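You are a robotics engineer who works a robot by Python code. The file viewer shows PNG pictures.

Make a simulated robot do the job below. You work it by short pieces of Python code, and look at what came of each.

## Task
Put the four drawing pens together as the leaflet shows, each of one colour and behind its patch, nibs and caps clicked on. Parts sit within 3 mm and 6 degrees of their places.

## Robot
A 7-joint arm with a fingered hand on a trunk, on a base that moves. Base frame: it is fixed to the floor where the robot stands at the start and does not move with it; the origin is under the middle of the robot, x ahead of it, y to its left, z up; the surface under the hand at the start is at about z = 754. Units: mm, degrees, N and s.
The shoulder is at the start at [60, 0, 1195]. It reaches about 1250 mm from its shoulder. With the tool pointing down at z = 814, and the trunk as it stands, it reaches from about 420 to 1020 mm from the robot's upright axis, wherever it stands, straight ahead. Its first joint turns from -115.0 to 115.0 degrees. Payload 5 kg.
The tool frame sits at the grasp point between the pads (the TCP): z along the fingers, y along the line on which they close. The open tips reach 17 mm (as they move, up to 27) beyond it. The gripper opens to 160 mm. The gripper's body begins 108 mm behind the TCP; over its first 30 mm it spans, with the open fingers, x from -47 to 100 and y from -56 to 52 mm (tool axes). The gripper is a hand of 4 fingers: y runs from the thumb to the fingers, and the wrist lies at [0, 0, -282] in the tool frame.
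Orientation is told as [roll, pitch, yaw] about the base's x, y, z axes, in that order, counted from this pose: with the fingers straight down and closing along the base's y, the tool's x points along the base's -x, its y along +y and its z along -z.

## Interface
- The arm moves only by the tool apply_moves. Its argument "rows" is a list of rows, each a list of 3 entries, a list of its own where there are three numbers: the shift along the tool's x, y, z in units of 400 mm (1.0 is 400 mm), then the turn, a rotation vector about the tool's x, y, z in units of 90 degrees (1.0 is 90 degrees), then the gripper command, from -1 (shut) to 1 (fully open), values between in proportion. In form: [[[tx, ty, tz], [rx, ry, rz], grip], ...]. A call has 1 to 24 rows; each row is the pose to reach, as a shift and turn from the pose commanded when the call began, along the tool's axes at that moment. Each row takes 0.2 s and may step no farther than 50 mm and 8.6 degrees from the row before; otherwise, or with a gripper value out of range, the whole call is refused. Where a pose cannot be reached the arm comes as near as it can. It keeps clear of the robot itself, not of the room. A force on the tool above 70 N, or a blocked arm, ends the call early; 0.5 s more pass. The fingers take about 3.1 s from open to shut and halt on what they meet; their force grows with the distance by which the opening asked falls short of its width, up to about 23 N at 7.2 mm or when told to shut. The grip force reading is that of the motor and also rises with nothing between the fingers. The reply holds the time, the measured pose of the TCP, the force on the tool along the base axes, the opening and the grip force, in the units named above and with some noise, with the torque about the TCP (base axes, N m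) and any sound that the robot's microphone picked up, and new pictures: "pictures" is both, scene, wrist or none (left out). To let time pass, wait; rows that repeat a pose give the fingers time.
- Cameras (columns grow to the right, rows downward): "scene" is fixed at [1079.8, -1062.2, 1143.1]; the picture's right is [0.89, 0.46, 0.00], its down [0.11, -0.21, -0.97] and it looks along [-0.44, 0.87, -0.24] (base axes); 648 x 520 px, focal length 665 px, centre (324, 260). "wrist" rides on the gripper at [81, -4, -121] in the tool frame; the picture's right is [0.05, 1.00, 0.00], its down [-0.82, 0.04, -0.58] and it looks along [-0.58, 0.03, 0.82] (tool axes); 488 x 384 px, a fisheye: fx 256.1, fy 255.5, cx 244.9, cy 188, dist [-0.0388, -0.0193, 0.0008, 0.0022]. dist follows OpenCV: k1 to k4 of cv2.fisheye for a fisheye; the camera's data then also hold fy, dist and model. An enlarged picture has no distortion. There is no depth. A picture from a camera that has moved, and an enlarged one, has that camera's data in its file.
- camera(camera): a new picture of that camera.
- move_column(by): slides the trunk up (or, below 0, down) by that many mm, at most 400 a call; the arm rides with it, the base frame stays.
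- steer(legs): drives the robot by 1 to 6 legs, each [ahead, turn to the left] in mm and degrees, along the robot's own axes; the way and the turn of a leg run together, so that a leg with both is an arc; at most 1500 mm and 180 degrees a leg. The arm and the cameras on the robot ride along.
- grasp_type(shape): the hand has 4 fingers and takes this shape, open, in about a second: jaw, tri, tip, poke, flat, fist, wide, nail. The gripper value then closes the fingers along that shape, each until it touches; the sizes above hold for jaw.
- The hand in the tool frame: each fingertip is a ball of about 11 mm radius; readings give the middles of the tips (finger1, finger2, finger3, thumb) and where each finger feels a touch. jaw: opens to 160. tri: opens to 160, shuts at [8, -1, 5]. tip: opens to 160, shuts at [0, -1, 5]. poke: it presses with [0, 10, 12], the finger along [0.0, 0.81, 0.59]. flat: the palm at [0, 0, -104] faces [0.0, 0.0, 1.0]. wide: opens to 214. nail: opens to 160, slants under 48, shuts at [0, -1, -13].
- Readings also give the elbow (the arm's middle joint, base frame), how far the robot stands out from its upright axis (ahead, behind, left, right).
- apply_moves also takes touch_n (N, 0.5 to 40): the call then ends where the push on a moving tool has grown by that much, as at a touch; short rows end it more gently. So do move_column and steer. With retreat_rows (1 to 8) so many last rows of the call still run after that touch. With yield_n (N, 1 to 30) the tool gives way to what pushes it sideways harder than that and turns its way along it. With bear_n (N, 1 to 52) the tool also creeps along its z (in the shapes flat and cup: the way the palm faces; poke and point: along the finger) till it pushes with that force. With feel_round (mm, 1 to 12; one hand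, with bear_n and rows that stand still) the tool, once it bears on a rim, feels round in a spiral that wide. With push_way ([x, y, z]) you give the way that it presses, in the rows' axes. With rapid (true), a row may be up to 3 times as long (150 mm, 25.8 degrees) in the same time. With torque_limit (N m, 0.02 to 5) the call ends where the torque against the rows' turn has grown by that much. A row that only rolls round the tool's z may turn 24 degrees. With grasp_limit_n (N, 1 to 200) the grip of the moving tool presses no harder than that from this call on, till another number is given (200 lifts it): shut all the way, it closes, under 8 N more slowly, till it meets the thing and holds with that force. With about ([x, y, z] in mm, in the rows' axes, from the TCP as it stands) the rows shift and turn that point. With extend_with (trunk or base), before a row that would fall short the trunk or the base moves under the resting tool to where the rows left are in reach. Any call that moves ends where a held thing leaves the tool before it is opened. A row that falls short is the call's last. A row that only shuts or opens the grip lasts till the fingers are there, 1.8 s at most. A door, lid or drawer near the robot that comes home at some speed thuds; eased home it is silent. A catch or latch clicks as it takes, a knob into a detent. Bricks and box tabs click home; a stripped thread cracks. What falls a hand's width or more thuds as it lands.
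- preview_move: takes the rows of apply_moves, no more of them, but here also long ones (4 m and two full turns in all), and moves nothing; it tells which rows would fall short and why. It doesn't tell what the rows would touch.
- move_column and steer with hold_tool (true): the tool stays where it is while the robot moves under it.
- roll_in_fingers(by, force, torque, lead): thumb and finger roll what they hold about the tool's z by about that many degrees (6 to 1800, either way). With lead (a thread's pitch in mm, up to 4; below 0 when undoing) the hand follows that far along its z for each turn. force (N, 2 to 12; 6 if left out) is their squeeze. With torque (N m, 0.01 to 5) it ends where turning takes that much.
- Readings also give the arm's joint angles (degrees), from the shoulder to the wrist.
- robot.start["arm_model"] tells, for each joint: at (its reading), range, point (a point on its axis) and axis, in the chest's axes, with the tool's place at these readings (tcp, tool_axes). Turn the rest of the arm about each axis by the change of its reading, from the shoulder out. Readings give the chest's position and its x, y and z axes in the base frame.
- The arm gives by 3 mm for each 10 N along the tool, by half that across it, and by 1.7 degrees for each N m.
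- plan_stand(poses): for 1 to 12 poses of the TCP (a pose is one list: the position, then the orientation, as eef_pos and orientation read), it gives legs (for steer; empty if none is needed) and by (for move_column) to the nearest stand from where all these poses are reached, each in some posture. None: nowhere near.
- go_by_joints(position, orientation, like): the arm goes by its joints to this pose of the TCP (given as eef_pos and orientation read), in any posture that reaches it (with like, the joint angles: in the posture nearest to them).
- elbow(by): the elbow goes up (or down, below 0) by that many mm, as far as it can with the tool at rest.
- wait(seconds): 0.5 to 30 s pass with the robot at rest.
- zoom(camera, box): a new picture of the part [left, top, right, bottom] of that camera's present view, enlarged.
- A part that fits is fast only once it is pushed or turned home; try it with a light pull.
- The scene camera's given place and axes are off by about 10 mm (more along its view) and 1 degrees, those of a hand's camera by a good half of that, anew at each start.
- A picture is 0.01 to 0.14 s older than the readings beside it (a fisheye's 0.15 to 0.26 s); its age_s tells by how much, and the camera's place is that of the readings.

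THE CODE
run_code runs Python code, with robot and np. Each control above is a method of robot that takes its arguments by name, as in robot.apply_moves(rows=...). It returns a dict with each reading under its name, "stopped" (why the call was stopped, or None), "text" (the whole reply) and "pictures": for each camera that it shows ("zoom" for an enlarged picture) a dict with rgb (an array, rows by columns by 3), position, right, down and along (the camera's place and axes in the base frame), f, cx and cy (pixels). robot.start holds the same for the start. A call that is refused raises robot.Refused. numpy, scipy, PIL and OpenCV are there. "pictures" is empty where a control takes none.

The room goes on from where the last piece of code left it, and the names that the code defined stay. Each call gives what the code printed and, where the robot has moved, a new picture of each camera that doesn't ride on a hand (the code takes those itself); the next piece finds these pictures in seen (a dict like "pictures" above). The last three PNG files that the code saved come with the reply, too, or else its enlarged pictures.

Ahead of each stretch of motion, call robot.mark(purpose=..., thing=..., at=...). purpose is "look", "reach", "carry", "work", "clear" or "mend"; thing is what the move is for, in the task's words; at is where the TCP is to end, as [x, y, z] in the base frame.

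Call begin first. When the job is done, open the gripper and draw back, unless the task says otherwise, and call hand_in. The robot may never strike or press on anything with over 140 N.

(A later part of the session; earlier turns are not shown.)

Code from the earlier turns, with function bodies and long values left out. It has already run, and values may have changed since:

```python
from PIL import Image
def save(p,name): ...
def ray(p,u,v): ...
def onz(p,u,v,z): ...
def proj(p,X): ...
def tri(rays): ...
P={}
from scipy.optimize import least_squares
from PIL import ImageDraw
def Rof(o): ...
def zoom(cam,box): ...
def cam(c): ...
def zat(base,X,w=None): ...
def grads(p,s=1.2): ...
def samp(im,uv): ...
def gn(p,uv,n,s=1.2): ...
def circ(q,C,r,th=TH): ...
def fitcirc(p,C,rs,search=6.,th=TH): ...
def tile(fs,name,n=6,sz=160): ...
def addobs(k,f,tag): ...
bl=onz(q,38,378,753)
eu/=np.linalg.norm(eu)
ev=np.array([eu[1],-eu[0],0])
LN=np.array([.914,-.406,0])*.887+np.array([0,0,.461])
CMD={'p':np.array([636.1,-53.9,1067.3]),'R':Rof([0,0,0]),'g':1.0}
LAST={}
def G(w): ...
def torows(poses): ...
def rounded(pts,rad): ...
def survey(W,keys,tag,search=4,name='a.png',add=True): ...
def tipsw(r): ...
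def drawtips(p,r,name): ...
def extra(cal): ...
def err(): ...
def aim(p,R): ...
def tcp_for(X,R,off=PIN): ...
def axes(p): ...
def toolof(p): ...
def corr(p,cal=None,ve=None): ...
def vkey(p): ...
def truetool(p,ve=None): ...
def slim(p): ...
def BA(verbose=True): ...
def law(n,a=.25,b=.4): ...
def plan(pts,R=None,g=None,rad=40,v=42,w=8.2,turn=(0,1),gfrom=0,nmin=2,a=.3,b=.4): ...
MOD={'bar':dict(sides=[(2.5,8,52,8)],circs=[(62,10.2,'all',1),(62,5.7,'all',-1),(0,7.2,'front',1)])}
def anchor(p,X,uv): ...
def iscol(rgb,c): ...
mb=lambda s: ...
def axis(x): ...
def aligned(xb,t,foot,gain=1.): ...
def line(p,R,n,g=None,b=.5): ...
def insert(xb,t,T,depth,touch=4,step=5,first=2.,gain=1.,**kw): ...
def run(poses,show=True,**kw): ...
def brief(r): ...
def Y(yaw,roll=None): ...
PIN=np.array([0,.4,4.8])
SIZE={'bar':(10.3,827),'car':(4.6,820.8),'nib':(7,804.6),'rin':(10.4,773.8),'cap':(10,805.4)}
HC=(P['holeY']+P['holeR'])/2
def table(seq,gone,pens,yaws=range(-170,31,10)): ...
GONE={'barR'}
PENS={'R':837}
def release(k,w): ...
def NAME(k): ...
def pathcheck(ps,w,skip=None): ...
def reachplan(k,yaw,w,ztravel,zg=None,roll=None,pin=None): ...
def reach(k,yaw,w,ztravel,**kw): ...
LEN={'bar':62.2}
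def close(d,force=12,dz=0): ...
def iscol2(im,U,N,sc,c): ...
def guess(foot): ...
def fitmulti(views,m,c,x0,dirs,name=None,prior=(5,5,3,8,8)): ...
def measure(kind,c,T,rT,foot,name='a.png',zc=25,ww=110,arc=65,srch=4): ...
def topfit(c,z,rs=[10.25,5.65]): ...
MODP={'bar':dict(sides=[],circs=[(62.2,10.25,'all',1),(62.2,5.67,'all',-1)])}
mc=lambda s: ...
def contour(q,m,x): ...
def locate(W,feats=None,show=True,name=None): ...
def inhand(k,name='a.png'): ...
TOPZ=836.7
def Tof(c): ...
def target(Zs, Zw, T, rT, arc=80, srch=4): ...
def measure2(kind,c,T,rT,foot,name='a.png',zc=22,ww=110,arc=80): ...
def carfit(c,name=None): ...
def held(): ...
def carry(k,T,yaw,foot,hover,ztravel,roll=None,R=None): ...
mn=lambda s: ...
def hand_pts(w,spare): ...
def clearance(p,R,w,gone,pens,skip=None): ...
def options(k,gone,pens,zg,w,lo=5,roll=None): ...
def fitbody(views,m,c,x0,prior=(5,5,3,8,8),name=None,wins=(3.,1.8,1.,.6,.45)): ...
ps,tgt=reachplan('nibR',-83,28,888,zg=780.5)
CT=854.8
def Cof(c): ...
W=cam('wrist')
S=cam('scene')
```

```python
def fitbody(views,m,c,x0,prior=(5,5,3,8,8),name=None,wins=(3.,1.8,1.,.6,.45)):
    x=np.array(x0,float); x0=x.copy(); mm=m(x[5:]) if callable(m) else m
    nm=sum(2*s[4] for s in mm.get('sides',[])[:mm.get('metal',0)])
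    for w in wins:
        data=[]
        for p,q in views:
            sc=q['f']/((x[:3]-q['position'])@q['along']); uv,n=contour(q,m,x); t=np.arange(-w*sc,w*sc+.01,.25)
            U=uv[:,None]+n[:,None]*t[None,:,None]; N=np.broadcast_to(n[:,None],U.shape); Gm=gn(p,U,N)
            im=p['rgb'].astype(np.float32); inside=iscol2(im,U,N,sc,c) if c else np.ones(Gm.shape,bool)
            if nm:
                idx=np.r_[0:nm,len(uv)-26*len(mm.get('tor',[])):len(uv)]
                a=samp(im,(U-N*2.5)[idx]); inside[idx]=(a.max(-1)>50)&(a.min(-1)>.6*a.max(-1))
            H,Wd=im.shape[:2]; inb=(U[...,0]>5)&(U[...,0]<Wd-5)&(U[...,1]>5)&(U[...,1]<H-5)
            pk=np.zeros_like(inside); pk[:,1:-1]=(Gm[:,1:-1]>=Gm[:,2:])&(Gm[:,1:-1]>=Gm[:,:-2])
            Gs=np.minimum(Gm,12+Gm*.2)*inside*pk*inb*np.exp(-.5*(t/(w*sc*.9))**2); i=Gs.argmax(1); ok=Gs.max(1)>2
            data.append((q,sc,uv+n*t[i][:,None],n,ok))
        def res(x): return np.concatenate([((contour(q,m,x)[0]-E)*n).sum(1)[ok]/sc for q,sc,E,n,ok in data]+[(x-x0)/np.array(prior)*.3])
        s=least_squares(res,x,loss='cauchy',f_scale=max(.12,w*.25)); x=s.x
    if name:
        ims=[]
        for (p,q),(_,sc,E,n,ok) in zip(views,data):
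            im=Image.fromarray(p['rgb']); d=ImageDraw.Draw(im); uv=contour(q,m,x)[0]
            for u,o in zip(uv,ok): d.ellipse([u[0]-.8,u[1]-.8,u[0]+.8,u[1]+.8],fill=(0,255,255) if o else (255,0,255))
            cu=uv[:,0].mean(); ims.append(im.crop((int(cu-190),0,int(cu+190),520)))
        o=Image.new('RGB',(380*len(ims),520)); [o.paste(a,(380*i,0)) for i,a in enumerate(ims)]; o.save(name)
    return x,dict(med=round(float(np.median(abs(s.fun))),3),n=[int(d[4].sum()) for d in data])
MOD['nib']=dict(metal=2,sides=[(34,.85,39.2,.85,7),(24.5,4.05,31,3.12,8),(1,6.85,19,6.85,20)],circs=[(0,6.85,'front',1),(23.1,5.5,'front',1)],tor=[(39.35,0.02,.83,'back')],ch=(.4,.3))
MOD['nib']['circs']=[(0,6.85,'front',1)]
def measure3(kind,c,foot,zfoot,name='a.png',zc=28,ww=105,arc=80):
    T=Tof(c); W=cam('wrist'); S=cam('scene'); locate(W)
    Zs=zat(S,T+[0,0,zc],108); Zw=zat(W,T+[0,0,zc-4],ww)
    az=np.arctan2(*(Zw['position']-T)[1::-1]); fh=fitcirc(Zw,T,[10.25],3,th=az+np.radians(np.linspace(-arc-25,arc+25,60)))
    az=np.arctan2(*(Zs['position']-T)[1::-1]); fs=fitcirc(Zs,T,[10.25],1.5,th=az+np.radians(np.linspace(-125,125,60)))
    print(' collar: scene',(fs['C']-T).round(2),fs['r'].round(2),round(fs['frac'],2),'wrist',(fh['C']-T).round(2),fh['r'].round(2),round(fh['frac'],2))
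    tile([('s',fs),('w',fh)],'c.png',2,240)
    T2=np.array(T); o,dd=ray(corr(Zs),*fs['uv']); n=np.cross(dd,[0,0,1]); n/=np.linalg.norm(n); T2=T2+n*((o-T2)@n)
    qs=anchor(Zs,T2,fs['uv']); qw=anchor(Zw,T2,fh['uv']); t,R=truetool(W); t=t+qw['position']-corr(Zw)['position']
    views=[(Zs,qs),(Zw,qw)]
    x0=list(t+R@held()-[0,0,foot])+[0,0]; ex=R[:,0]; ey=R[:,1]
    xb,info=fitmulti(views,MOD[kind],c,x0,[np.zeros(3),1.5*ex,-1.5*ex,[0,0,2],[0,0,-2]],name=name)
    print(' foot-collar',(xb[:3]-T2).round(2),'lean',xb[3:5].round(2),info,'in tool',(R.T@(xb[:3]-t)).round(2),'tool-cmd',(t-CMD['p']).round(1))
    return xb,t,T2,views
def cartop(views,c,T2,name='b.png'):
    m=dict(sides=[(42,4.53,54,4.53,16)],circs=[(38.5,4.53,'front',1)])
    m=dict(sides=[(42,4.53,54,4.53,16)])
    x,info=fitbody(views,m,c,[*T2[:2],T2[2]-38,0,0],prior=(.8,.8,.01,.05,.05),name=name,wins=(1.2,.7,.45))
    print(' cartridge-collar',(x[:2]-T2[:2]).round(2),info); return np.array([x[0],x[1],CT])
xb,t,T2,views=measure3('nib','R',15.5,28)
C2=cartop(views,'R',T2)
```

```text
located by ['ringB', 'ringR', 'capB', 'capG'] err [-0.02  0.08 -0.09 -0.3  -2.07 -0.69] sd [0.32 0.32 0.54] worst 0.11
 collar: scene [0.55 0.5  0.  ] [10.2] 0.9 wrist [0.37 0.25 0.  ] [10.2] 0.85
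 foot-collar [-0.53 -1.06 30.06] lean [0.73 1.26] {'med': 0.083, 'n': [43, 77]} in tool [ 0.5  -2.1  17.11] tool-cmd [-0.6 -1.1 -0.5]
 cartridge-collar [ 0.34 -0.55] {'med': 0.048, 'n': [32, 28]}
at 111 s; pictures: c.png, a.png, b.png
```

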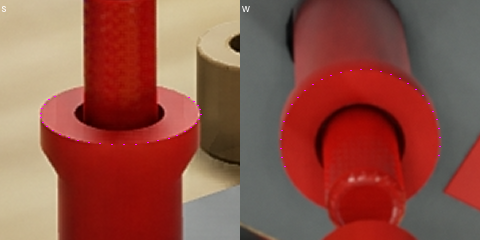

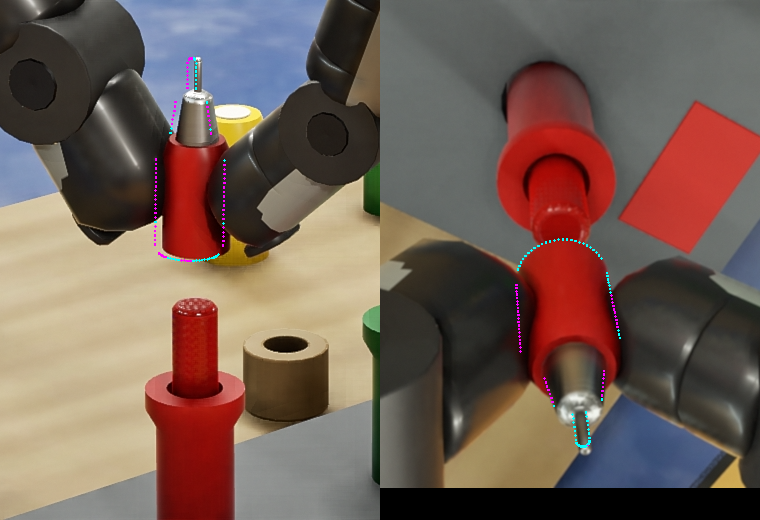

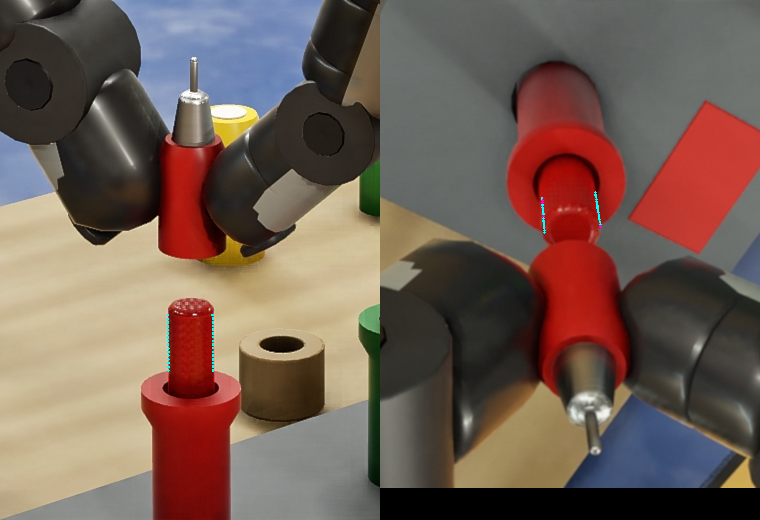

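```python
def score(views,m,c,x):
    s=0; nm=sum(2*a[4] for a in m.get('sides',[])[:m.get('metal',0)])
    for p,q in views:
        sc=q['f']/((np.array(x[:3])-q['position'])@q['along']); uv,n=contour(q,m,x); g=np.minimum(gn(p,uv,n,1.5),14)
        im=p.setdefault('im',p['rgb'].astype(np.float32)); ins=iscol2(im,uv,n,sc,c)
        if nm:
            idx=np.r_[0:nm,len(uv)-26*len(m.get('tor',[])):len(uv)]; a=samp(im,(uv-n*2.5)[idx]); ins[idx]=(a.max(-1)>50)&(a.min(-1)>.6*a.max(-1))
        s+=(g*ins).sum()
    return s
def fitmulti2(views,m,c,x0,name=None,rng=(2.5,2.5,3),lean=3,prior=(5,5,3,8,8),n=500):
    rs=np.random.default_rng(0); x0=np.array(x0,float)
    X=x0+rs.uniform(-1,1,(n,5))*[*rng,lean,lean]; sc=np.array([score(views,m,c,x) for x in X]); res=[]
    for i in np.argsort(-sc)[:8]:
        x,info=fitbody(views,m,c,X[i],prior=prior,wins=(1.2,.7,.45)); res.append((score(views,m,c,x),x))
    res.sort(key=lambda a:-a[0])
    x,info=fitbody(views,m,c,res[0][1],prior=prior,name=name,wins=(.45,)); info['scores']=[int(a[0]) for a in res[:4]]
    return x,info
xb,info=fitmulti2(views,MOD['nib'],'R',list(xb[:3])+[0,0],name='a.png'); print((xb[:3]-C2).round(2),xb[3:].round(1),info)
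```

```text
[-0.56  3.74 11.42] [ 0.9 -3.2] {'med': 0.072, 'n': [94, 56], 'scores': [1859, 1825, 1819, 1816]}
at 111 s; pictures: a.png
```

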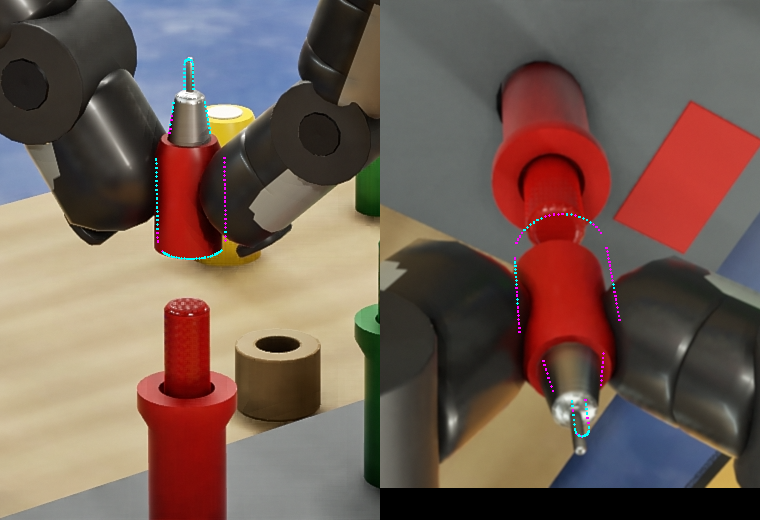

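```python
def big(p,box,name,k=3,gain=1.):
    a=np.clip(255*(p['rgb']/255.)**(1/gain),0,255).astype(np.uint8)
    im=Image.fromarray(a).crop(box).resize(((box[2]-box[0])*k,(box[3]-box[1])*k),Image.BICUBIC); d=ImageDraw.Draw(im)
    for u in range(-(-box[0]//20)*20,box[2],20): x=(u-box[0]+.5)*k; d.line([x,0,x,8],fill=(255,255,0)); d.text((x-8,9),str(u),fill=(255,255,0))
    for v in range(-(-box[1]//20)*20,box[3],20): y=(v-box[1]+.5)*k; d.line([0,y,8,y],fill=(255,255,0)); d.text((10,y-5),str(v),fill=(255,255,0))
    im.save(name)
big(views[0][0],(250,40,410,340),'a.png',3,1.3); big(views[1][0],(160,170,340,470),'b.png',3,1.3)
for p,q in views: print(proj(q,[C2,C2+[0,0,12],C2+[0,0,52.2]]).round(1))
```

```text
[[327.3 305.2]
 [327.  249.3]
 [325.8  58.9]]
[[251.4 237.4]
 [255.6 276.3]
 [274.1 446.8]]
at 111 s; pictures: a.png, b.png
```

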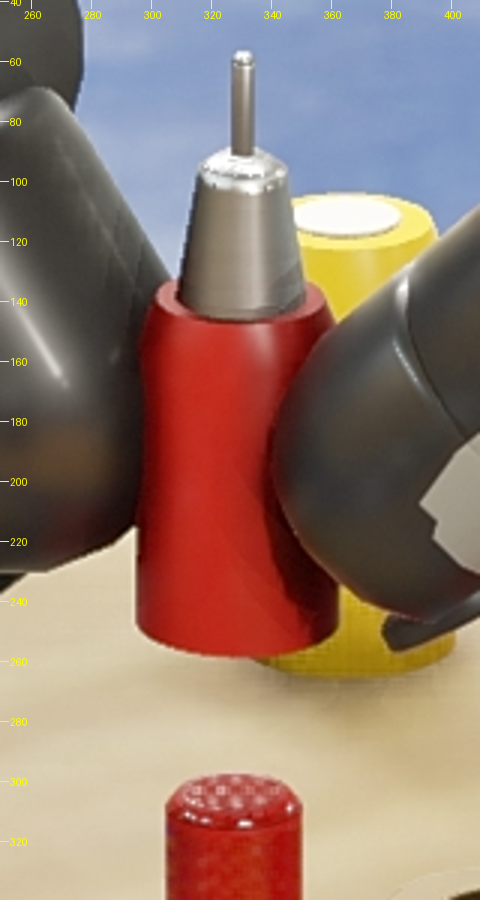

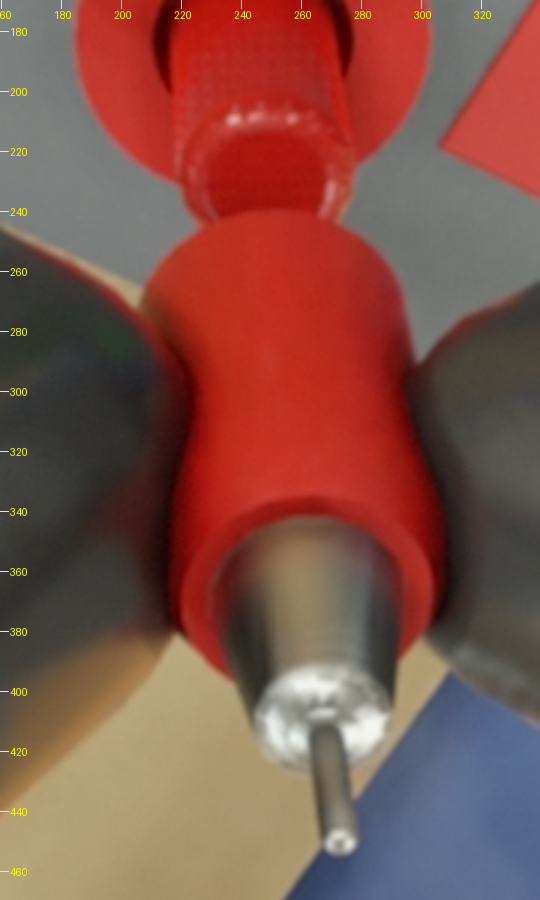

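```python
def tri2(views,a,b):
    X,e=tri([ray(views[0][1],*a),ray(views[1][1],*b)]); return X,round(e[0]*2,2)
Ct,e0=tri2(views,(327.2,303.5),(247.3,230.5)); Ft,e1=tri2(views,(328.3,247.5),(250,277)); Nt,e2=tri2(views,(330.3,57),(272.3,450.5))
print((Ct-T2).round(2),e0,(Ft-Ct).round(2),e1,(Nt-Ft).round(2),e2,np.degrees(np.arctan((Nt-Ft)[:2]/(Nt-Ft)[2])).round(1))
```

```text
[-0.34  0.61 17.95] 0.13 [ 0.27 -0.89 12.46] 1.03 [ 0.68 -0.12 40.39] 1.19 [ 1.  -0.2]
at 111 s; pictures: none, as the robot has not moved
```

```python
MOD['nib']=dict(metal=2,sides=[(34,.85,39.2,.85,7),(24.5,4.05,31,3.12,8),(.8,6.85,5,6.85,7),(20.3,6.55,22.6,5.65,4)],circs=[(0,6.85,'front',1),(23.1,4.25,'front',-1)],tor=[(39.35,0.02,.83,'back')],ch=(.3,.2))
coff=Ct-T2
p=CMD['p']+np.array([-.45,.8,-9.3])
r=run(line(p,CMD['R'],4))
def measure3(kind,c,foot,x0=None,name='a.png',zc=28,ww=105,arc=80,rng=(2,2,2.5),lean=2.5):
    T=Tof(c); W=cam('wrist'); S=cam('scene'); locate(W)
    Zs=zat(S,T+[0,0,zc],108); Zw=zat(W,T+[0,0,zc-4],ww)
    az=np.arctan2(*(Zw['position']-T)[1::-1]); fh=fitcirc(Zw,T,[10.25],3,th=az+np.radians(np.linspace(-arc-25,arc+25,60)))
    az=np.arctan2(*(Zs['position']-T)[1::-1]); fs=fitcirc(Zs,T,[10.25],1.5,th=az+np.radians(np.linspace(-125,125,60)))
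    print(' collar: scene',(fs['C']-T).round(2),fs['r'].round(2),round(fs['frac'],2),'wrist',(fh['C']-T).round(2),fh['r'].round(2),round(fh['frac'],2))
    T2=np.array(T); o,dd=ray(corr(Zs),*fs['uv']); n=np.cross(dd,[0,0,1]); n/=np.linalg.norm(n); T2=T2+n*((o-T2)@n)
    qs=anchor(Zs,T2,fs['uv']); qw=anchor(Zw,T2,fh['uv']); t,R=truetool(W); t=t+qw['position']-corr(Zw)['position']
    views=[(Zs,qs),(Zw,qw)]
    x0=list(t+R@held()-[0,0,foot])+[0,0]
    # each camera by itself first, then their lines of sight are crossed
    xs,i1=fitmulti2(views[:1],MOD[kind],c,x0,'s.png',rng,lean,prior=(1.5,1.5,1.5,3,3),n=300); xw,i2=fitmulti2(views[1:],MOD[kind],c,x0,'w.png',rng,lean,prior=(1.5,1.5,1.5,3,3),n=300)
    o=Image.new('RGB',(760,520)); o.paste(Image.open('s.png'),(0,0)); o.paste(Image.open('w.png'),(380,0)); o.save(name)
    ends=[]
    for h in(0,LEN[kind]):
        X,e=tri2(views,proj(qs,xs[:3]+h*axis(xs))[0],proj(qw,xw[:3]+h*axis(xw))[0]); ends.append((X,e))
    a=ends[1][0]-ends[0][0]; xb=np.r_[ends[0][0],np.degrees(np.arctan(a[:2]/a[2]))]
    print(' foot-collar',(xb[:3]-T2).round(2),'lean',xb[3:5].round(2),'len',round(float(np.linalg.norm(a)),1),'ray gaps',ends[0][1],ends[1][1],i1['n'],i2['n'],'in tool',(R.T@(xb[:3]-t)).round(2),'tool-cmd',(t-CMD['p']).round(1))
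    return xb,t,T2,views
xb,t,T2,views=measure3('nib','R',13,zc=22); print('foot-cartridge',(xb[:3]-T2-coff).round(2))
```

```text
{'t': 111.9, 'p': [740.6, -395.8, 874.7], 'o': [3.8, -0.1, -88.0], 'F': [0.7, 0.1, 0.2], 'open': 9.8, 'ff': 15.9, 'tips': [[-0.1, 12.9, 6.6], [0.3, -16.6, 3.1]], 'stop': None, 'touch': [None, [-0.2, 6.5, 5.1], None, [0.6, -7.1, 2.9]]} cmd [ 740.5 -395.3  875.1]
 located by ['ringB', 'ringR', 'capG'] err [-0.    0.05 -0.01  0.56 -0.07  0.7 ] sd [0.38 0.4  0.76] worst 0.06
 collar: scene [0.54 0.51 0.  ] [10.2] 0.97 wrist [0.33 0.14 0.  ] [10.19] 0.92
 foot-collar [ 0.14  0.67 21.13] lean [ 1.08 -0.11] len 40.2 ray gaps 0.35 0.14 [118] [107] in tool [ 0.51 -2.01 17.01] tool-cmd [ 0.5 -0.2 -0.2]
foot-cartridge [0.48 0.07 3.18]
at 112 s; pictures: scene, s.png, w.png, a.png
```

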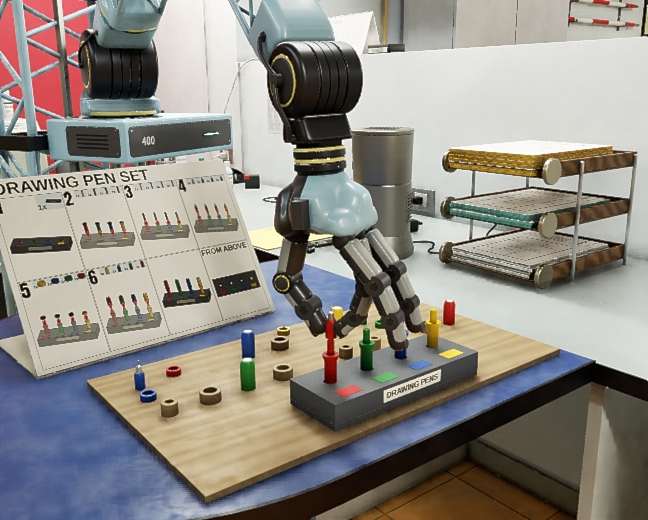

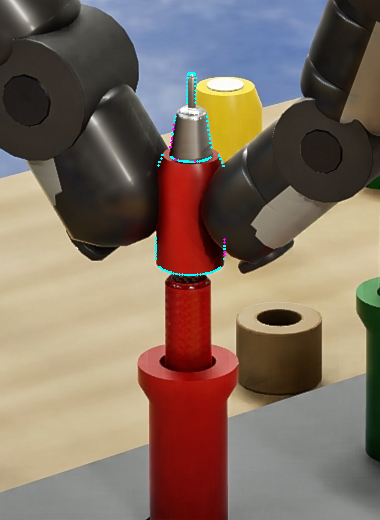

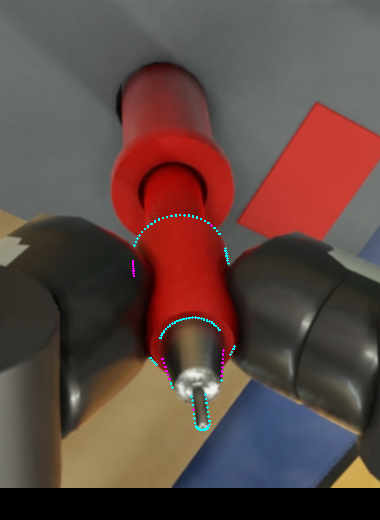

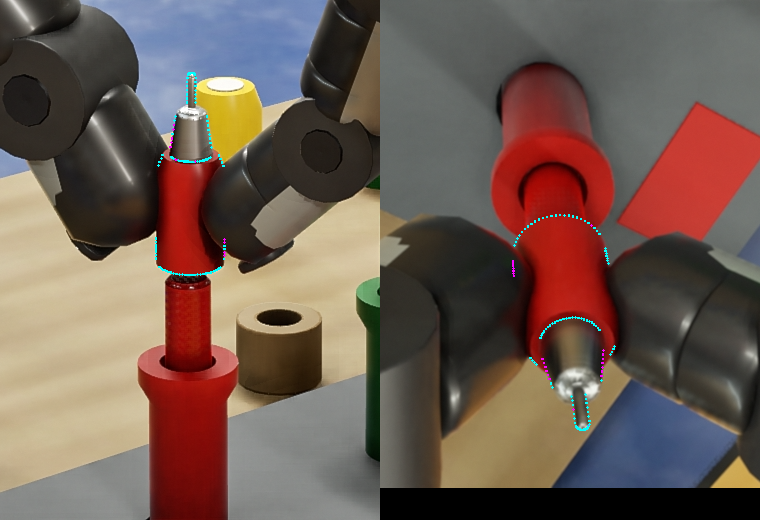

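```python
z0=LAST['eef_pos'][2]
r=insert(xb,t,T2+coff*[1,1,0]+[0,0,18],21,touch=4,first=2,gain=.7,step=4); print(r['text'])
W=cam('wrist'); S=cam('scene'); save(zat(S,Tof('R')+[0,0,15],108),'a.png')
```

```text
{'t': 114.1, 'p': [740.4, -395.6, 854.1], 'o': [4.3, 0.1, -88.0], 'F': [-0.2, 0.4, 0.1], 'open': 9.9, 'ff': 16.5, 'tips': [[-0.1, 12.9, 6.6], [0.3, -16.6, 3.1]], 'stop': "stopped in row 7: the force on the tool changed by as much as was asked; the commanded pose now lies on the row's line, as far along as the tool got", 'touch': [None, [-0.1, 6.7, 5.0], None, [-0.7, -6.9, 3.7]], 'heard': 'snap'} cmd [ 739.8 -395.3  854.1]
 foot depth about 17.5
time: 114.1
eef_pos: [740.4, -395.6, 854.1]
orientation: [4.3, 0.1, -88.0]
force: [-0.2, 0.4, 0.1]
wrist_torque: [-0.05, 0.0, -0.01]
opening: 9.9
finger_force: 16.5
shape: tip
fingertips: [[30.4, 94.4, 4.9], [-0.1, 12.9, 6.6], [-29.7, 93.9, 3.8], [0.3, -16.6, 3.1]]
touch: [-, [-0.1, 6.7, 5.0], -, [-0.7, -6.9, 3.7]]
joint angles: [34.0, 54.4, 4.5, 84.1, -1.9, 38.0, -32.0]
elbow: [419.6, -237.7, 1449.2]
joints allow a turn about the tool's z of: [240.0, -180.0]
trunk travel left (down, up): [-550.0, 440.0]
robot x, y, heading: [1.9, -1.6, 0.1]
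stands out: [848.0, 310.0, 350.0, 462.0]
chest position: [0.1, 0.5, 1195.5]
chest axes: [[1.0, 0.0, -0.0001], [0.0, 1.0, 0.0001], [0.0001, -0.0001, 1.0]]
heard: snap
stopped in row 7: the force on the tool changed by as much as was asked; the commanded pose now lies on the row's line, as far along as the tool got
at 114 s; pictures: scene, a.png
```

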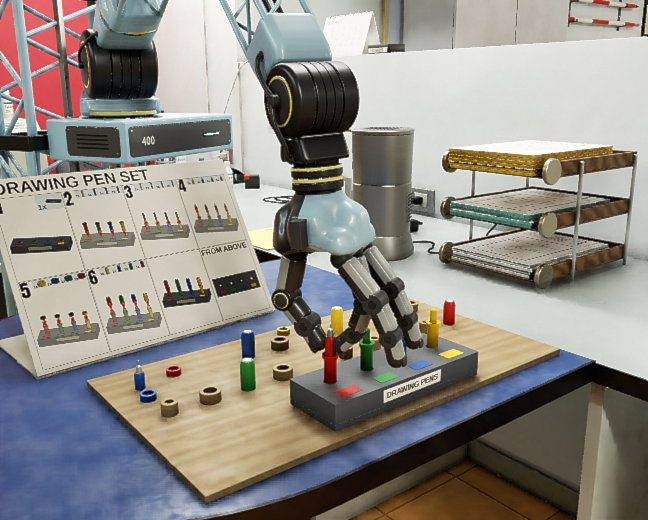

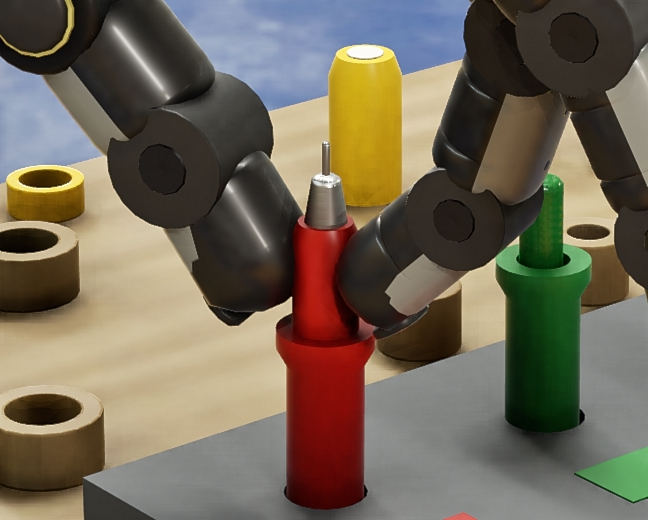

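```python
def collar(c,z=TOPZ,r=10.25,arc=110):
    S=cam('scene'); X=np.array([*P['hole'+c][:2],z]); Z=zat(S,X); az=np.arctan2(*(Z['position']-X)[1::-1])
    f=fitcirc(Z,X,[r],1.5,th=az+np.radians(np.linspace(-arc,arc,60))); o,d=ray(corr(Z),*f['uv'])
    Q=o+d*((X-o)[:2]@d[:2])/(d[:2]@d[:2]); return (Q-[*X[:2],0]).round(2),f['r'].round(2),round(f['frac'],2)
def tipz(c,kind='nib',z0=TOPZ,name=None):
    S=cam('scene'); X=np.array([*P['hole'+c][:2],z0]); Z=zat(S,X+[0,0,18]); q=corr(Z)
    x,info=fitmulti2([(Z,q)],MOD[kind],c,[*X,0,0],name,(1.2,1.2,3),1.5,prior=(.6,.6,5,2,2),n=200)
    out=[]
    for h in(0,LEN[kind]):
        o,d=ray(q,*proj(q,x[:3]+h*axis(x))[0]); Q=o+d*((X-o)[:2]@d[:2])/(d[:2]@d[:2]); out.append((Q-[*X[:2],0]).round(1).tolist())
    return out,info['n']
print(collar('R'),tipz('R'))
robot.mark(purpose='work',thing='red nib',at=list(map(float,CMD['p']+[0,0,4])))
pz=CMD['p'].copy()
r=run(line(pz+[0,0,4.5],CMD['R'],2))
print(collar('R',TOPZ+4),tipz('R',z0=TOPZ+4))
S=cam('scene'); save(zat(S,Tof('R')+[0,0,15],108),'a.png')
```

```text
(array([  0.21,   0.11, 836.9 ]), array([10.15]), np.float64(0.92)) ([[0.4, 0.2, 834.2], [0.5, 0.3, 876.5]], [112])
{'t': 114.9, 'p': [740.2, -395.8, 859.8], 'o': [4.3, 0.1, -88.0], 'F': [0.4, -0.3, -0.9], 'open': 9.9, 'ff': 16.3, 'tips': [[-0.1, 12.9, 6.6], [0.3, -16.6, 3.1]], 'stop': None, 'touch': [None, [1.0, 5.8, 5.4], None, [-0.2, -7.0, 3.9]]} cmd [ 739.8 -395.3  858.6]
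(array([ -0.14,  -0.07, 842.03]), array([10.18]), np.float64(0.93)) ([[0.0, 0.0, 839.4], [0.3, 0.1, 881.8]], [112])
at 115 s; pictures: scene, a.png
```

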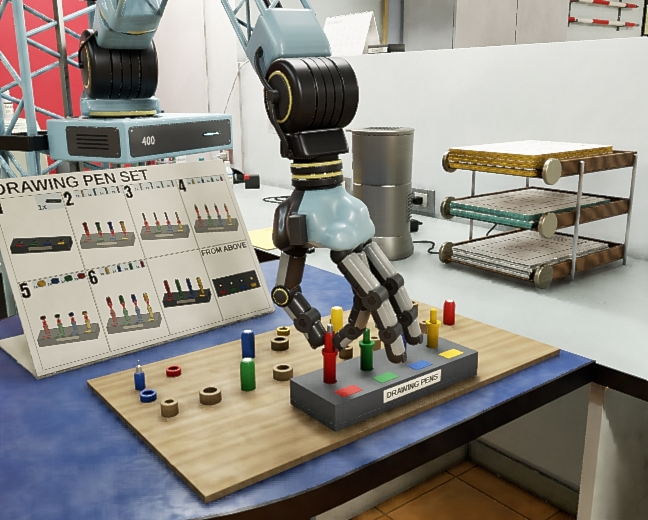

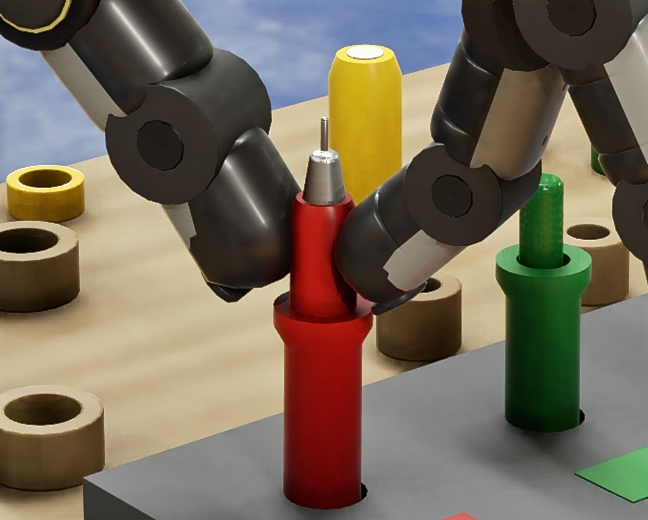

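```python
robot.mark(purpose='work',thing='red nib',at=list(map(float,pz)))
r=run([(pz+[0,0,2],CMD['R'],-1),(pz-[0,0,1],CMD['R'],-1)],touch_n=3)
release('nibR',28); GONE.add('nibR'); PENS['R']=877
print(collar('R'),tipz('R'))
P['nibY'][:2]+=[0,0.5]
ps,tgt=reachplan('nibY',-119,27,908,zg=780.5); print(len(ps),pathcheck(ps[2:],27,'nibY'))
assert pathcheck(ps[2:],27,'nibY')[0]>8
reach('nibY',-119,27,908,zg=780.5)
MODP['nib']=dict(sides=[(34,.85,39.2,.85,7),(24.5,4.05,31,3.12,8),(.8,6.85,19,6.85,20)])
d=inhand('nibY','b.png')
```

```text
{'t': 116.1, 'p': [738.7, -395.2, 853.7], 'o': [4.3, 0.1, -88.0], 'F': [0.4, 0.2, 1.2], 'open': 9.9, 'ff': 16.3, 'tips': [[-0.1, 12.9, 6.6], [0.3, -16.6, 3.1]], 'stop': "stopped in row 2: the force on the tool changed by as much as was asked; the commanded pose now lies on the row's line, as far along as the tool got", 'touch': [None, [-0.5, 5.9, 4.7], None, [0.0, -6.8, 4.1]]} cmd [ 739.8 -395.3  853.7]
{'t': 117.8, 'p': [739.4, -395.4, 853.8], 'o': [4.3, 0.1, -88.0], 'F': [-0.4, -0.8, -0.9], 'open': 30.2, 'ff': 0.0, 'tips': [[0.0, 24.9, 6.0], [-0.2, -26.5, 3.4]], 'stop': None, 'mean force': [0.05, -0.19, 1.29]} cmd [ 739.8 -395.3  853.7]
(array([ -0.62,  -0.31, 836.94]), array([10.13]), np.float64(0.95)) ([[-0.7, -0.3, 834.3], [-0.7, -0.3, 876.7]], [114])
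23 (np.float64(-4.05079377093951), 'penR', 0)
Traceback (most recent call last):
  File "code61", line 8, in <module>
    assert pathcheck(ps[2:],27,'nibY')[0]>8
           ^^^^^^^^^^^^^^^^^^^^^^^^^^^^^^^^
AssertionError
at 118 s; pictures: scene, 394_zoom.png, 396_zoom.png
```

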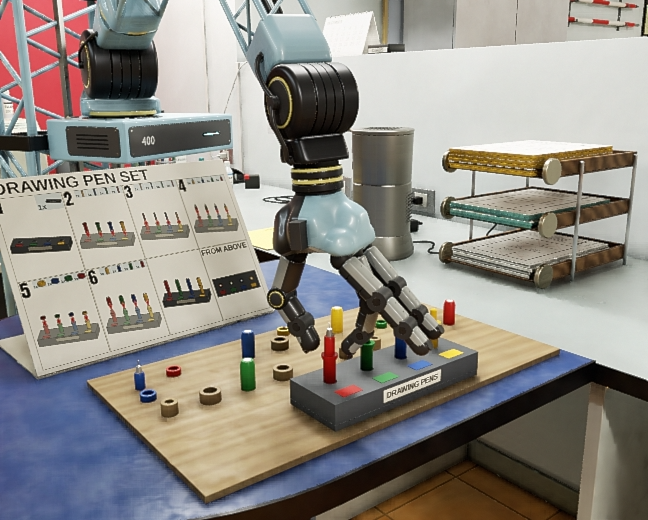

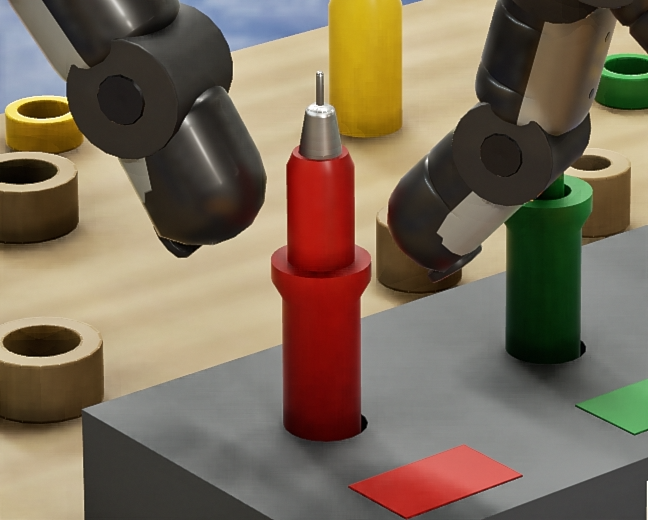

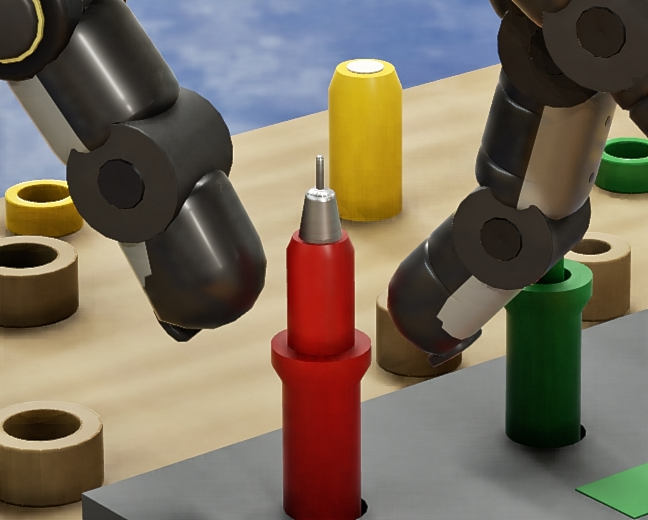

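```python
def pathcheck(ps,w,skip=None):
    out=[]
    for i,(p,R,g) in enumerate(ps):
        pens={c:z for c,z in PENS.items() if np.linalg.norm(p[:2]-P['hole'+c][:2])>4}
        out.append(clearance(p,R,w,GONE,pens,skip)+(i,))
    return min(out)
ps,tgt=reachplan('nibY',-119,27,908,zg=780.5); print(len(ps),pathcheck(ps,27,'nibY'))
assert pathcheck(ps,27,'nibY')[0]>8
reach('nibY',-119,27,908,zg=780.5)
MODP['nib']=dict(sides=[(34,.85,39.2,.85,7),(24.5,4.05,31,3.12,8),(.8,6.85,19,6.85,20)])
d=inhand('nibY','b.png')
```

```text
23 (np.float64(11.763500954510715), 'carY socket', 22)
{'t': 122.6, 'p': [675.4, -48.7, 783.6], 'o': [3.5, 0.2, -119.1], 'F': [0.1, -0.4, 0.2], 'open': 26.0, 'ff': 0.2, 'tips': [[-0.4, 22.9, 6.3], [-0.2, -25.7, 4.0]], 'stop': None} cmd [675.2 -50.5 785.3]
 located by ['capY', 'ringG', 'capR', 'ringY'] err [-0.02  0.03  0.01  0.44 -0.79  0.87] sd [0.16 0.19 0.24] worst 0.07
 top seen [ 0.21 -0.31  0.1 ] {'med': 0.106, 'n': [111]} | axis at pinch, tool frame [-1.2   0.45  4.8 ] below top 24.9 tool-cmd [ 0.8  0.8 -0.9]
at 123 s; pictures: scene, b.png
```

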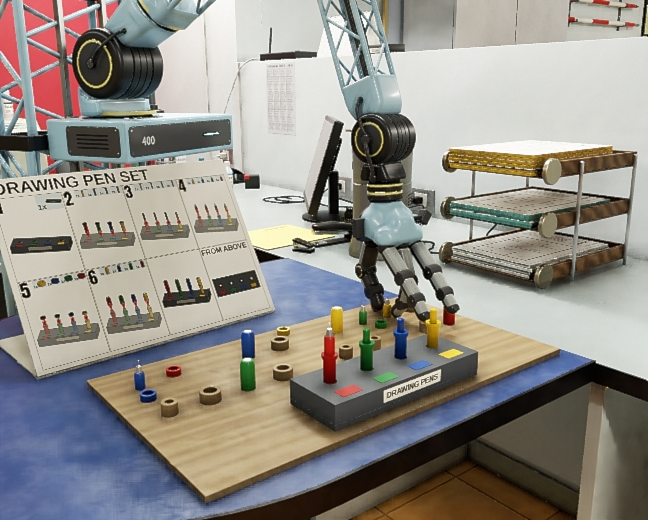

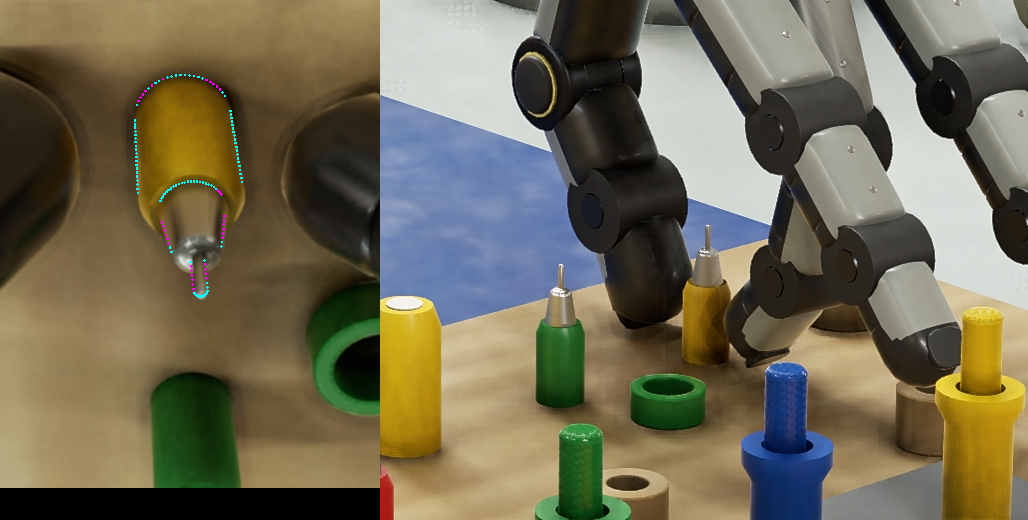

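```python
close([-1.1,.7,0],12,dz=0); print(LAST['fingertips'])
def carry(k,T,yaw,foot,hover,ztravel,roll=None,R=None,hold=1):
    R=Y(yaw,roll) if R is None else R; tgt=np.array(T)+[0,0,hover+foot]-R@held(); c=CMD['p']
    L1=ztravel-c[2]; L2=np.linalg.norm((tgt-c)[:2]); L3=ztravel-tgt[2]; L=L1+L2+L3
    ps=plan([[c[0],c[1],ztravel],[tgt[0],tgt[1],ztravel],tgt],R,rad=35,v=40,turn=(.7*L1/L,1-.5*L3/L),a=.35,b=.55)
    robot.mark(purpose='carry',thing=NAME(k),at=list(map(float,tgt-[0,0,hover])))
    return run(ps)
carry('nibY',Cof('Y')+[.7,0,0],-92,15,8,905)
xb,t,T2,views=measure3('nib','Y',14.5,zc=26)
def cartop(views,c,T2,name='b.png'):
    # sides from both cameras, and the near rim of the top in the wrist picture
    m=dict(sides=[(46,4.53,54.3,4.53,14)],tor=[(54.6,3.03,1.5,'back')])
    xs,i1=fitbody(views[:1],m,c,[*T2[:2],T2[2]-38,0,0],prior=(.8,.8,.01,.05,.05),wins=(1.2,.7,.45))
    xw,i2=fitbody(views[1:],dict(sides=m['sides']),c,[*T2[:2],T2[2]-38,0,0],prior=(.8,.8,.01,.05,.05),wins=(1.2,.7,.45),name=name)
    A=[];b=[]
    for (p,q),x in zip(views,(xs,xw)):
        v=x[:2]-q['position'][:2]; n=np.array([v[1],-v[0]])/np.linalg.norm(v); A.append(n/.12); b.append(n@(x[:2]-T2[:2])/.12)
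    A+= [[1/.6,0],[0,1/.6]]; b+=[0,0]
    o=np.linalg.lstsq(np.array(A),np.array(b),rcond=None)[0]
    print(' cartridge-collar',o.round(2),i1,i2); return np.r_[o,18.1]
coff=cartop(views,'Y',T2); print('foot-cartridge',(xb[:3]-T2-coff).round(2))
Image.open('a.png').save('z.png')
```

```text
{'t': 124.5, 'p': [676.1, -51.0, 784.2], 'o': [3.5, 0.2, -119.1], 'F': [-0.7, 0.3, 0.3], 'open': 9.9, 'ff': 11.9, 'tips': [[0.6, 14.2, 5.1], [-0.2, -17.4, 4.4]], 'stop': None, 'mean force': [0.2, 0.02, 0.28], 'touch': [None, [-0.6, 5.6, 5.2], None, [-0.1, -7.2, 4.5]]} cmd [675.3 -51.8 785.3]
[[30.0, 107.5, -1.6], [0.6, 14.2, 5.1], [-29.6, 109.0, -3.7], [-0.2, -17.4, 4.4]]
{'t': 127.8, 'p': [814.5, -231.0, 881.6], 'o': [3.6, 0.0, -92.2], 'F': [0.1, -1.1, 0.5], 'open': 9.9, 'ff': 12.2, 'tips': [[0.6, 14.2, 5.1], [-0.2, -17.4, 4.4]], 'stop': None, 'touch': [None, [-0.2, 5.3, 5.8], None, [0.6, -6.8, 3.5]]} cmd [ 816.5 -232.7  882.8]
 located by ['capB', 'capY', 'ringY'] err [ 0.04  0.07  0.02 -0.12  0.25  0.65] sd [0.44 0.38 0.68] worst 0.1
 collar: scene [0.61 0.49 0.  ] [10.21] 0.95 wrist [0.47 1.43 0.  ] [10.17] 0.92
 foot-collar [-0.21  0.02 27.07] lean [ 1.17 -1.19] len 39.5 ray gaps 0.02 0.21 [121] [109] in tool [ 0.3  -1.67 18.75] tool-cmd [-0.5  0.1 -0.2]
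 cartridge-collar [-0.07  0.02] {'med': 0.047, 'n': [54]} {'med': 0.043, 'n': [28]}
foot-cartridge [-0.14 -0.    8.97]
at 128 s; pictures: scene, a.png, b.png, z.png
```

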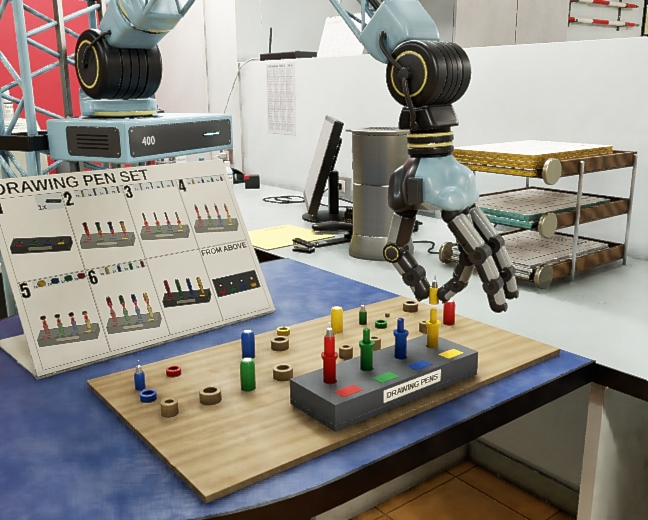

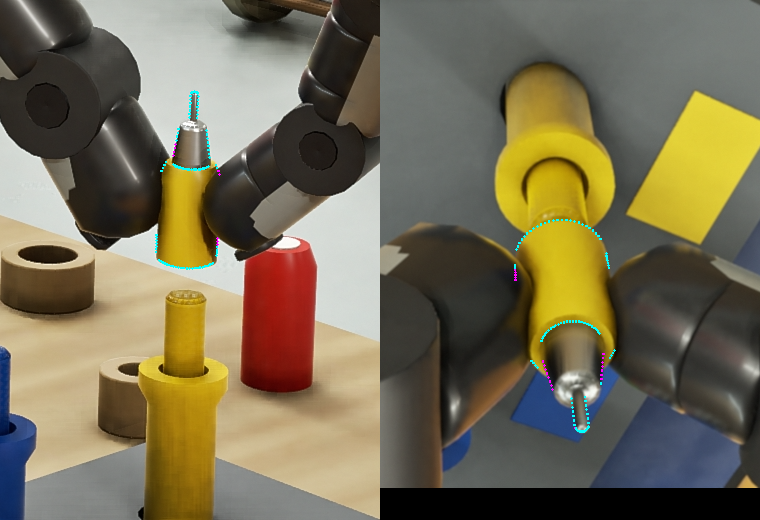

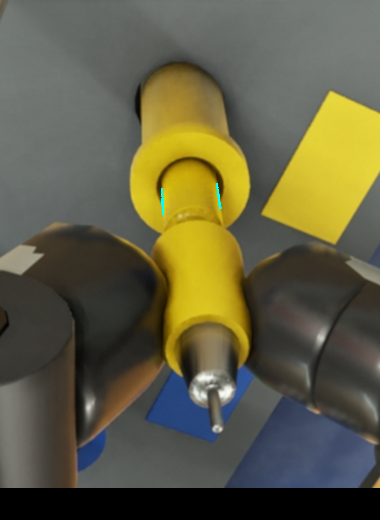

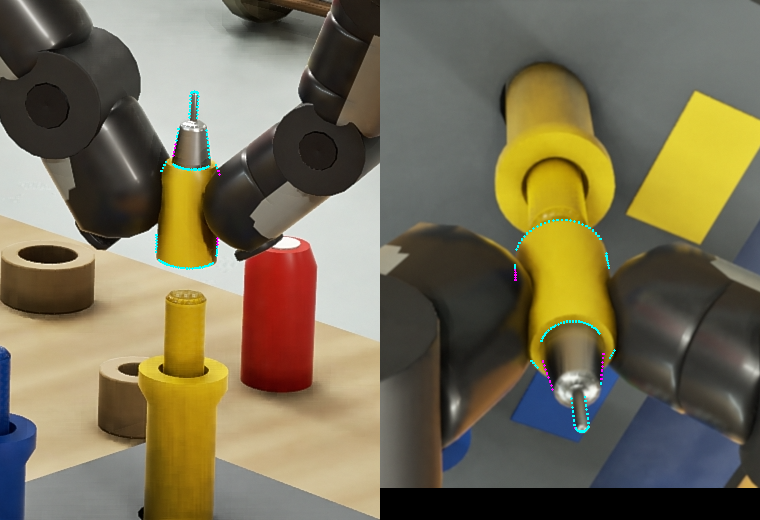

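```python
robot.mark(purpose='work',thing='yellow nib',at=list(map(float,CMD['p']-[0,0,27])))
r=insert(xb,t,T2+coff,22,touch=5,first=4,gain=.6,step=4)
print(collar('Y'),tipz('Y'))
S=cam('scene'); save(zat(S,Tof('Y')+[0,0,15],108),'a.png')
```

```text
{'t': 130.1, 'p': [816.0, -232.2, 855.1], 'o': [4.5, -0.5, -92.2], 'F': [0.2, -0.3, 1.2], 'open': 10.0, 'ff': 11.9, 'tips': [[0.6, 14.2, 5.1], [0.4, -15.5, 2.8]], 'stop': "stopped in row 8: the force on the tool changed by as much as was asked; the commanded pose now lies on the row's line, as far along as the tool got", 'touch': [None, [-0.8, 6.9, 4.4], None, [0.2, -6.7, 3.0]], 'heard': 'snap'} cmd [ 816.4 -232.5  855.1]
 foot depth about 17.5
(array([  1.39,   0.44, 837.02]), array([10.2]), np.float64(0.85)) ([[1.2, 0.4, 834.6], [2.0, 0.6, 876.7]], [109])
at 130 s; pictures: scene, a.png
```

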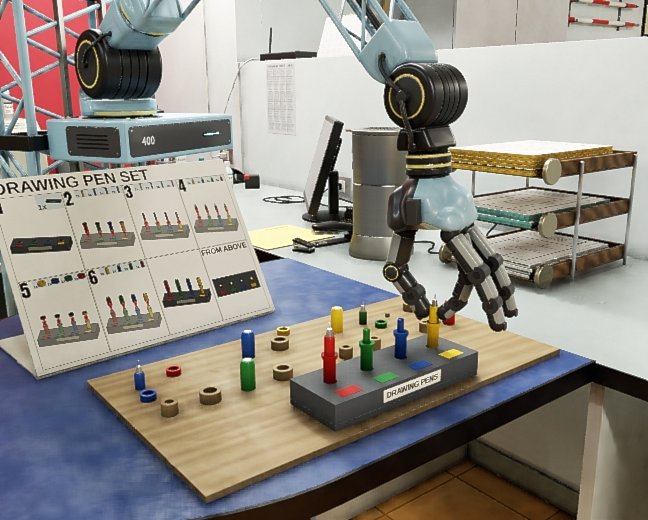

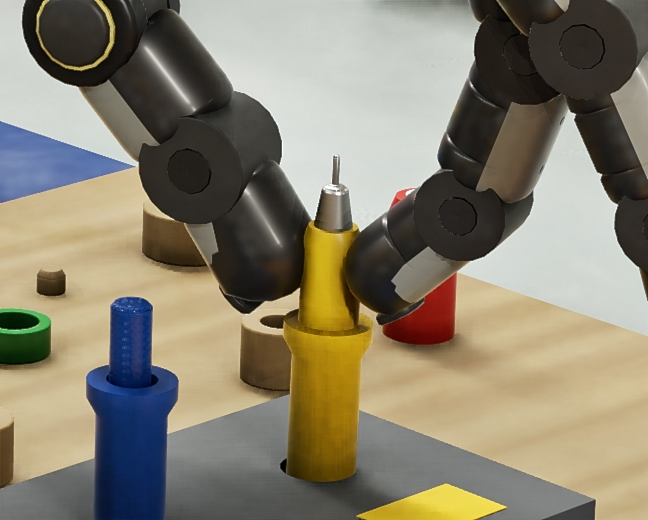

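```python
def pulltest(k,lift=4):
    c=k[-1]; pz=CMD['p'].copy(); z0=collar(c)[0][2]
    robot.mark(purpose='work',thing=NAME(k),at=list(map(float,pz)))
    run(line(pz+[0,0,lift],CMD['R'],2),show=False)
    S=cam('scene'); save(zat(S,Tof(c)+[0,0,15],108),'a.png')
    a=collar(c,TOPZ+lift); print(' collar before',z0,'in the pull',a,{x:LAST[x] for x in LAST if x=='heard'})
    ok=a[0][2]-z0>2
    if ok: run([(pz+[0,0,1.5],CMD['R'],-1),(pz-[0,0,1.2],CMD['R'],-1)],touch_n=3)
    return ok
_clear0=clearance
def clearance(p,R,w,gone,pens,skip=None):
    best=_clear0(p,R,w,gone,pens,skip); H=np.concatenate([hand_pts(w,(125.4,-15.)),hand_pts(max(w-14,4),(107.7,-2.8))]); X=H[:,:3]@R.T+p; r=H[:,3]
    for k in gone:
        if k[:3] in('nib','cap') and k!=skip:
            c=P[k]; best=min(best,((np.hypot(np.maximum(np.hypot(X[:,0]-c[0],X[:,1]-c[1])-(4.5 if k[:3]=='nib' else 7),0),np.maximum(X[:,2]-773,0))-r).min(),k+' peg'))
    return best
assert pulltest('nibY')
release('nibY',27); GONE.add('nibY'); PENS['Y']=877
options('nibG',GONE,PENS,780,26); options('nibB',GONE,PENS,780,26)
for y in(-152,-149,-146,13,16,19):
    ps,tgt=reachplan('nibG',y,26,908,zg=780.5); print(y,len(ps),pathcheck(ps,26,'nibG'))
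```

```text
collar before 837.01 in the pull (array([  1.95,   0.61, 840.65]), array([10.09]), np.float64(0.93)) {}
{'t': 131.4, 'p': [816.0, -232.4, 854.0], 'o': [4.5, -0.5, -92.2], 'F': [-0.7, -0.3, 1.0], 'open': 10.0, 'ff': 11.8, 'tips': [[0.6, 14.2, 5.1], [0.4, -15.5, 2.8]], 'stop': None, 'touch': [None, [0.4, 6.4, 4.9], None, [0.5, -7.6, 3.0]]} cmd [ 816.4 -232.5  853.9]
{'t': 133.0, 'p': [816.0, -232.3, 853.7], 'o': [4.5, -0.5, -92.2], 'F': [0.9, -0.4, -0.3], 'open': 27.2, 'ff': 0.0, 'tips': [[0.0, 24.3, 5.9], [-0.3, -25.0, 3.5]], 'stop': None, 'mean force': [-0.05, -0.16, 0.7]} cmd [ 816.4 -232.5  853.9]
nibG [(-176, 6.0, 'capY'), (-149, 8.5, 'ringG'), (16, 11.0, 'ringG')]
nibB [(-200, 5.8, 'ringR'), (-173, 8.8, 'ringR'), (-35, 13.9, 'ringR'), (-5, 10.6, 'ringR')]
-152 17 (np.float64(5.916844713588723), 'carB socket', 16)
-149 17 (np.float64(8.623385349714791), 'ringG', 16)
-146 17 (np.float64(7.882042219425429), 'ringG', 16)
13 24 (np.float64(9.431244106091171), 'capY', 22)
16 24 (np.float64(11.087142149176213), 'ringG', 23)
19 24 (np.float64(10.192050304682127), 'ringG', 23)
at 133 s; pictures: scene, a.png
```

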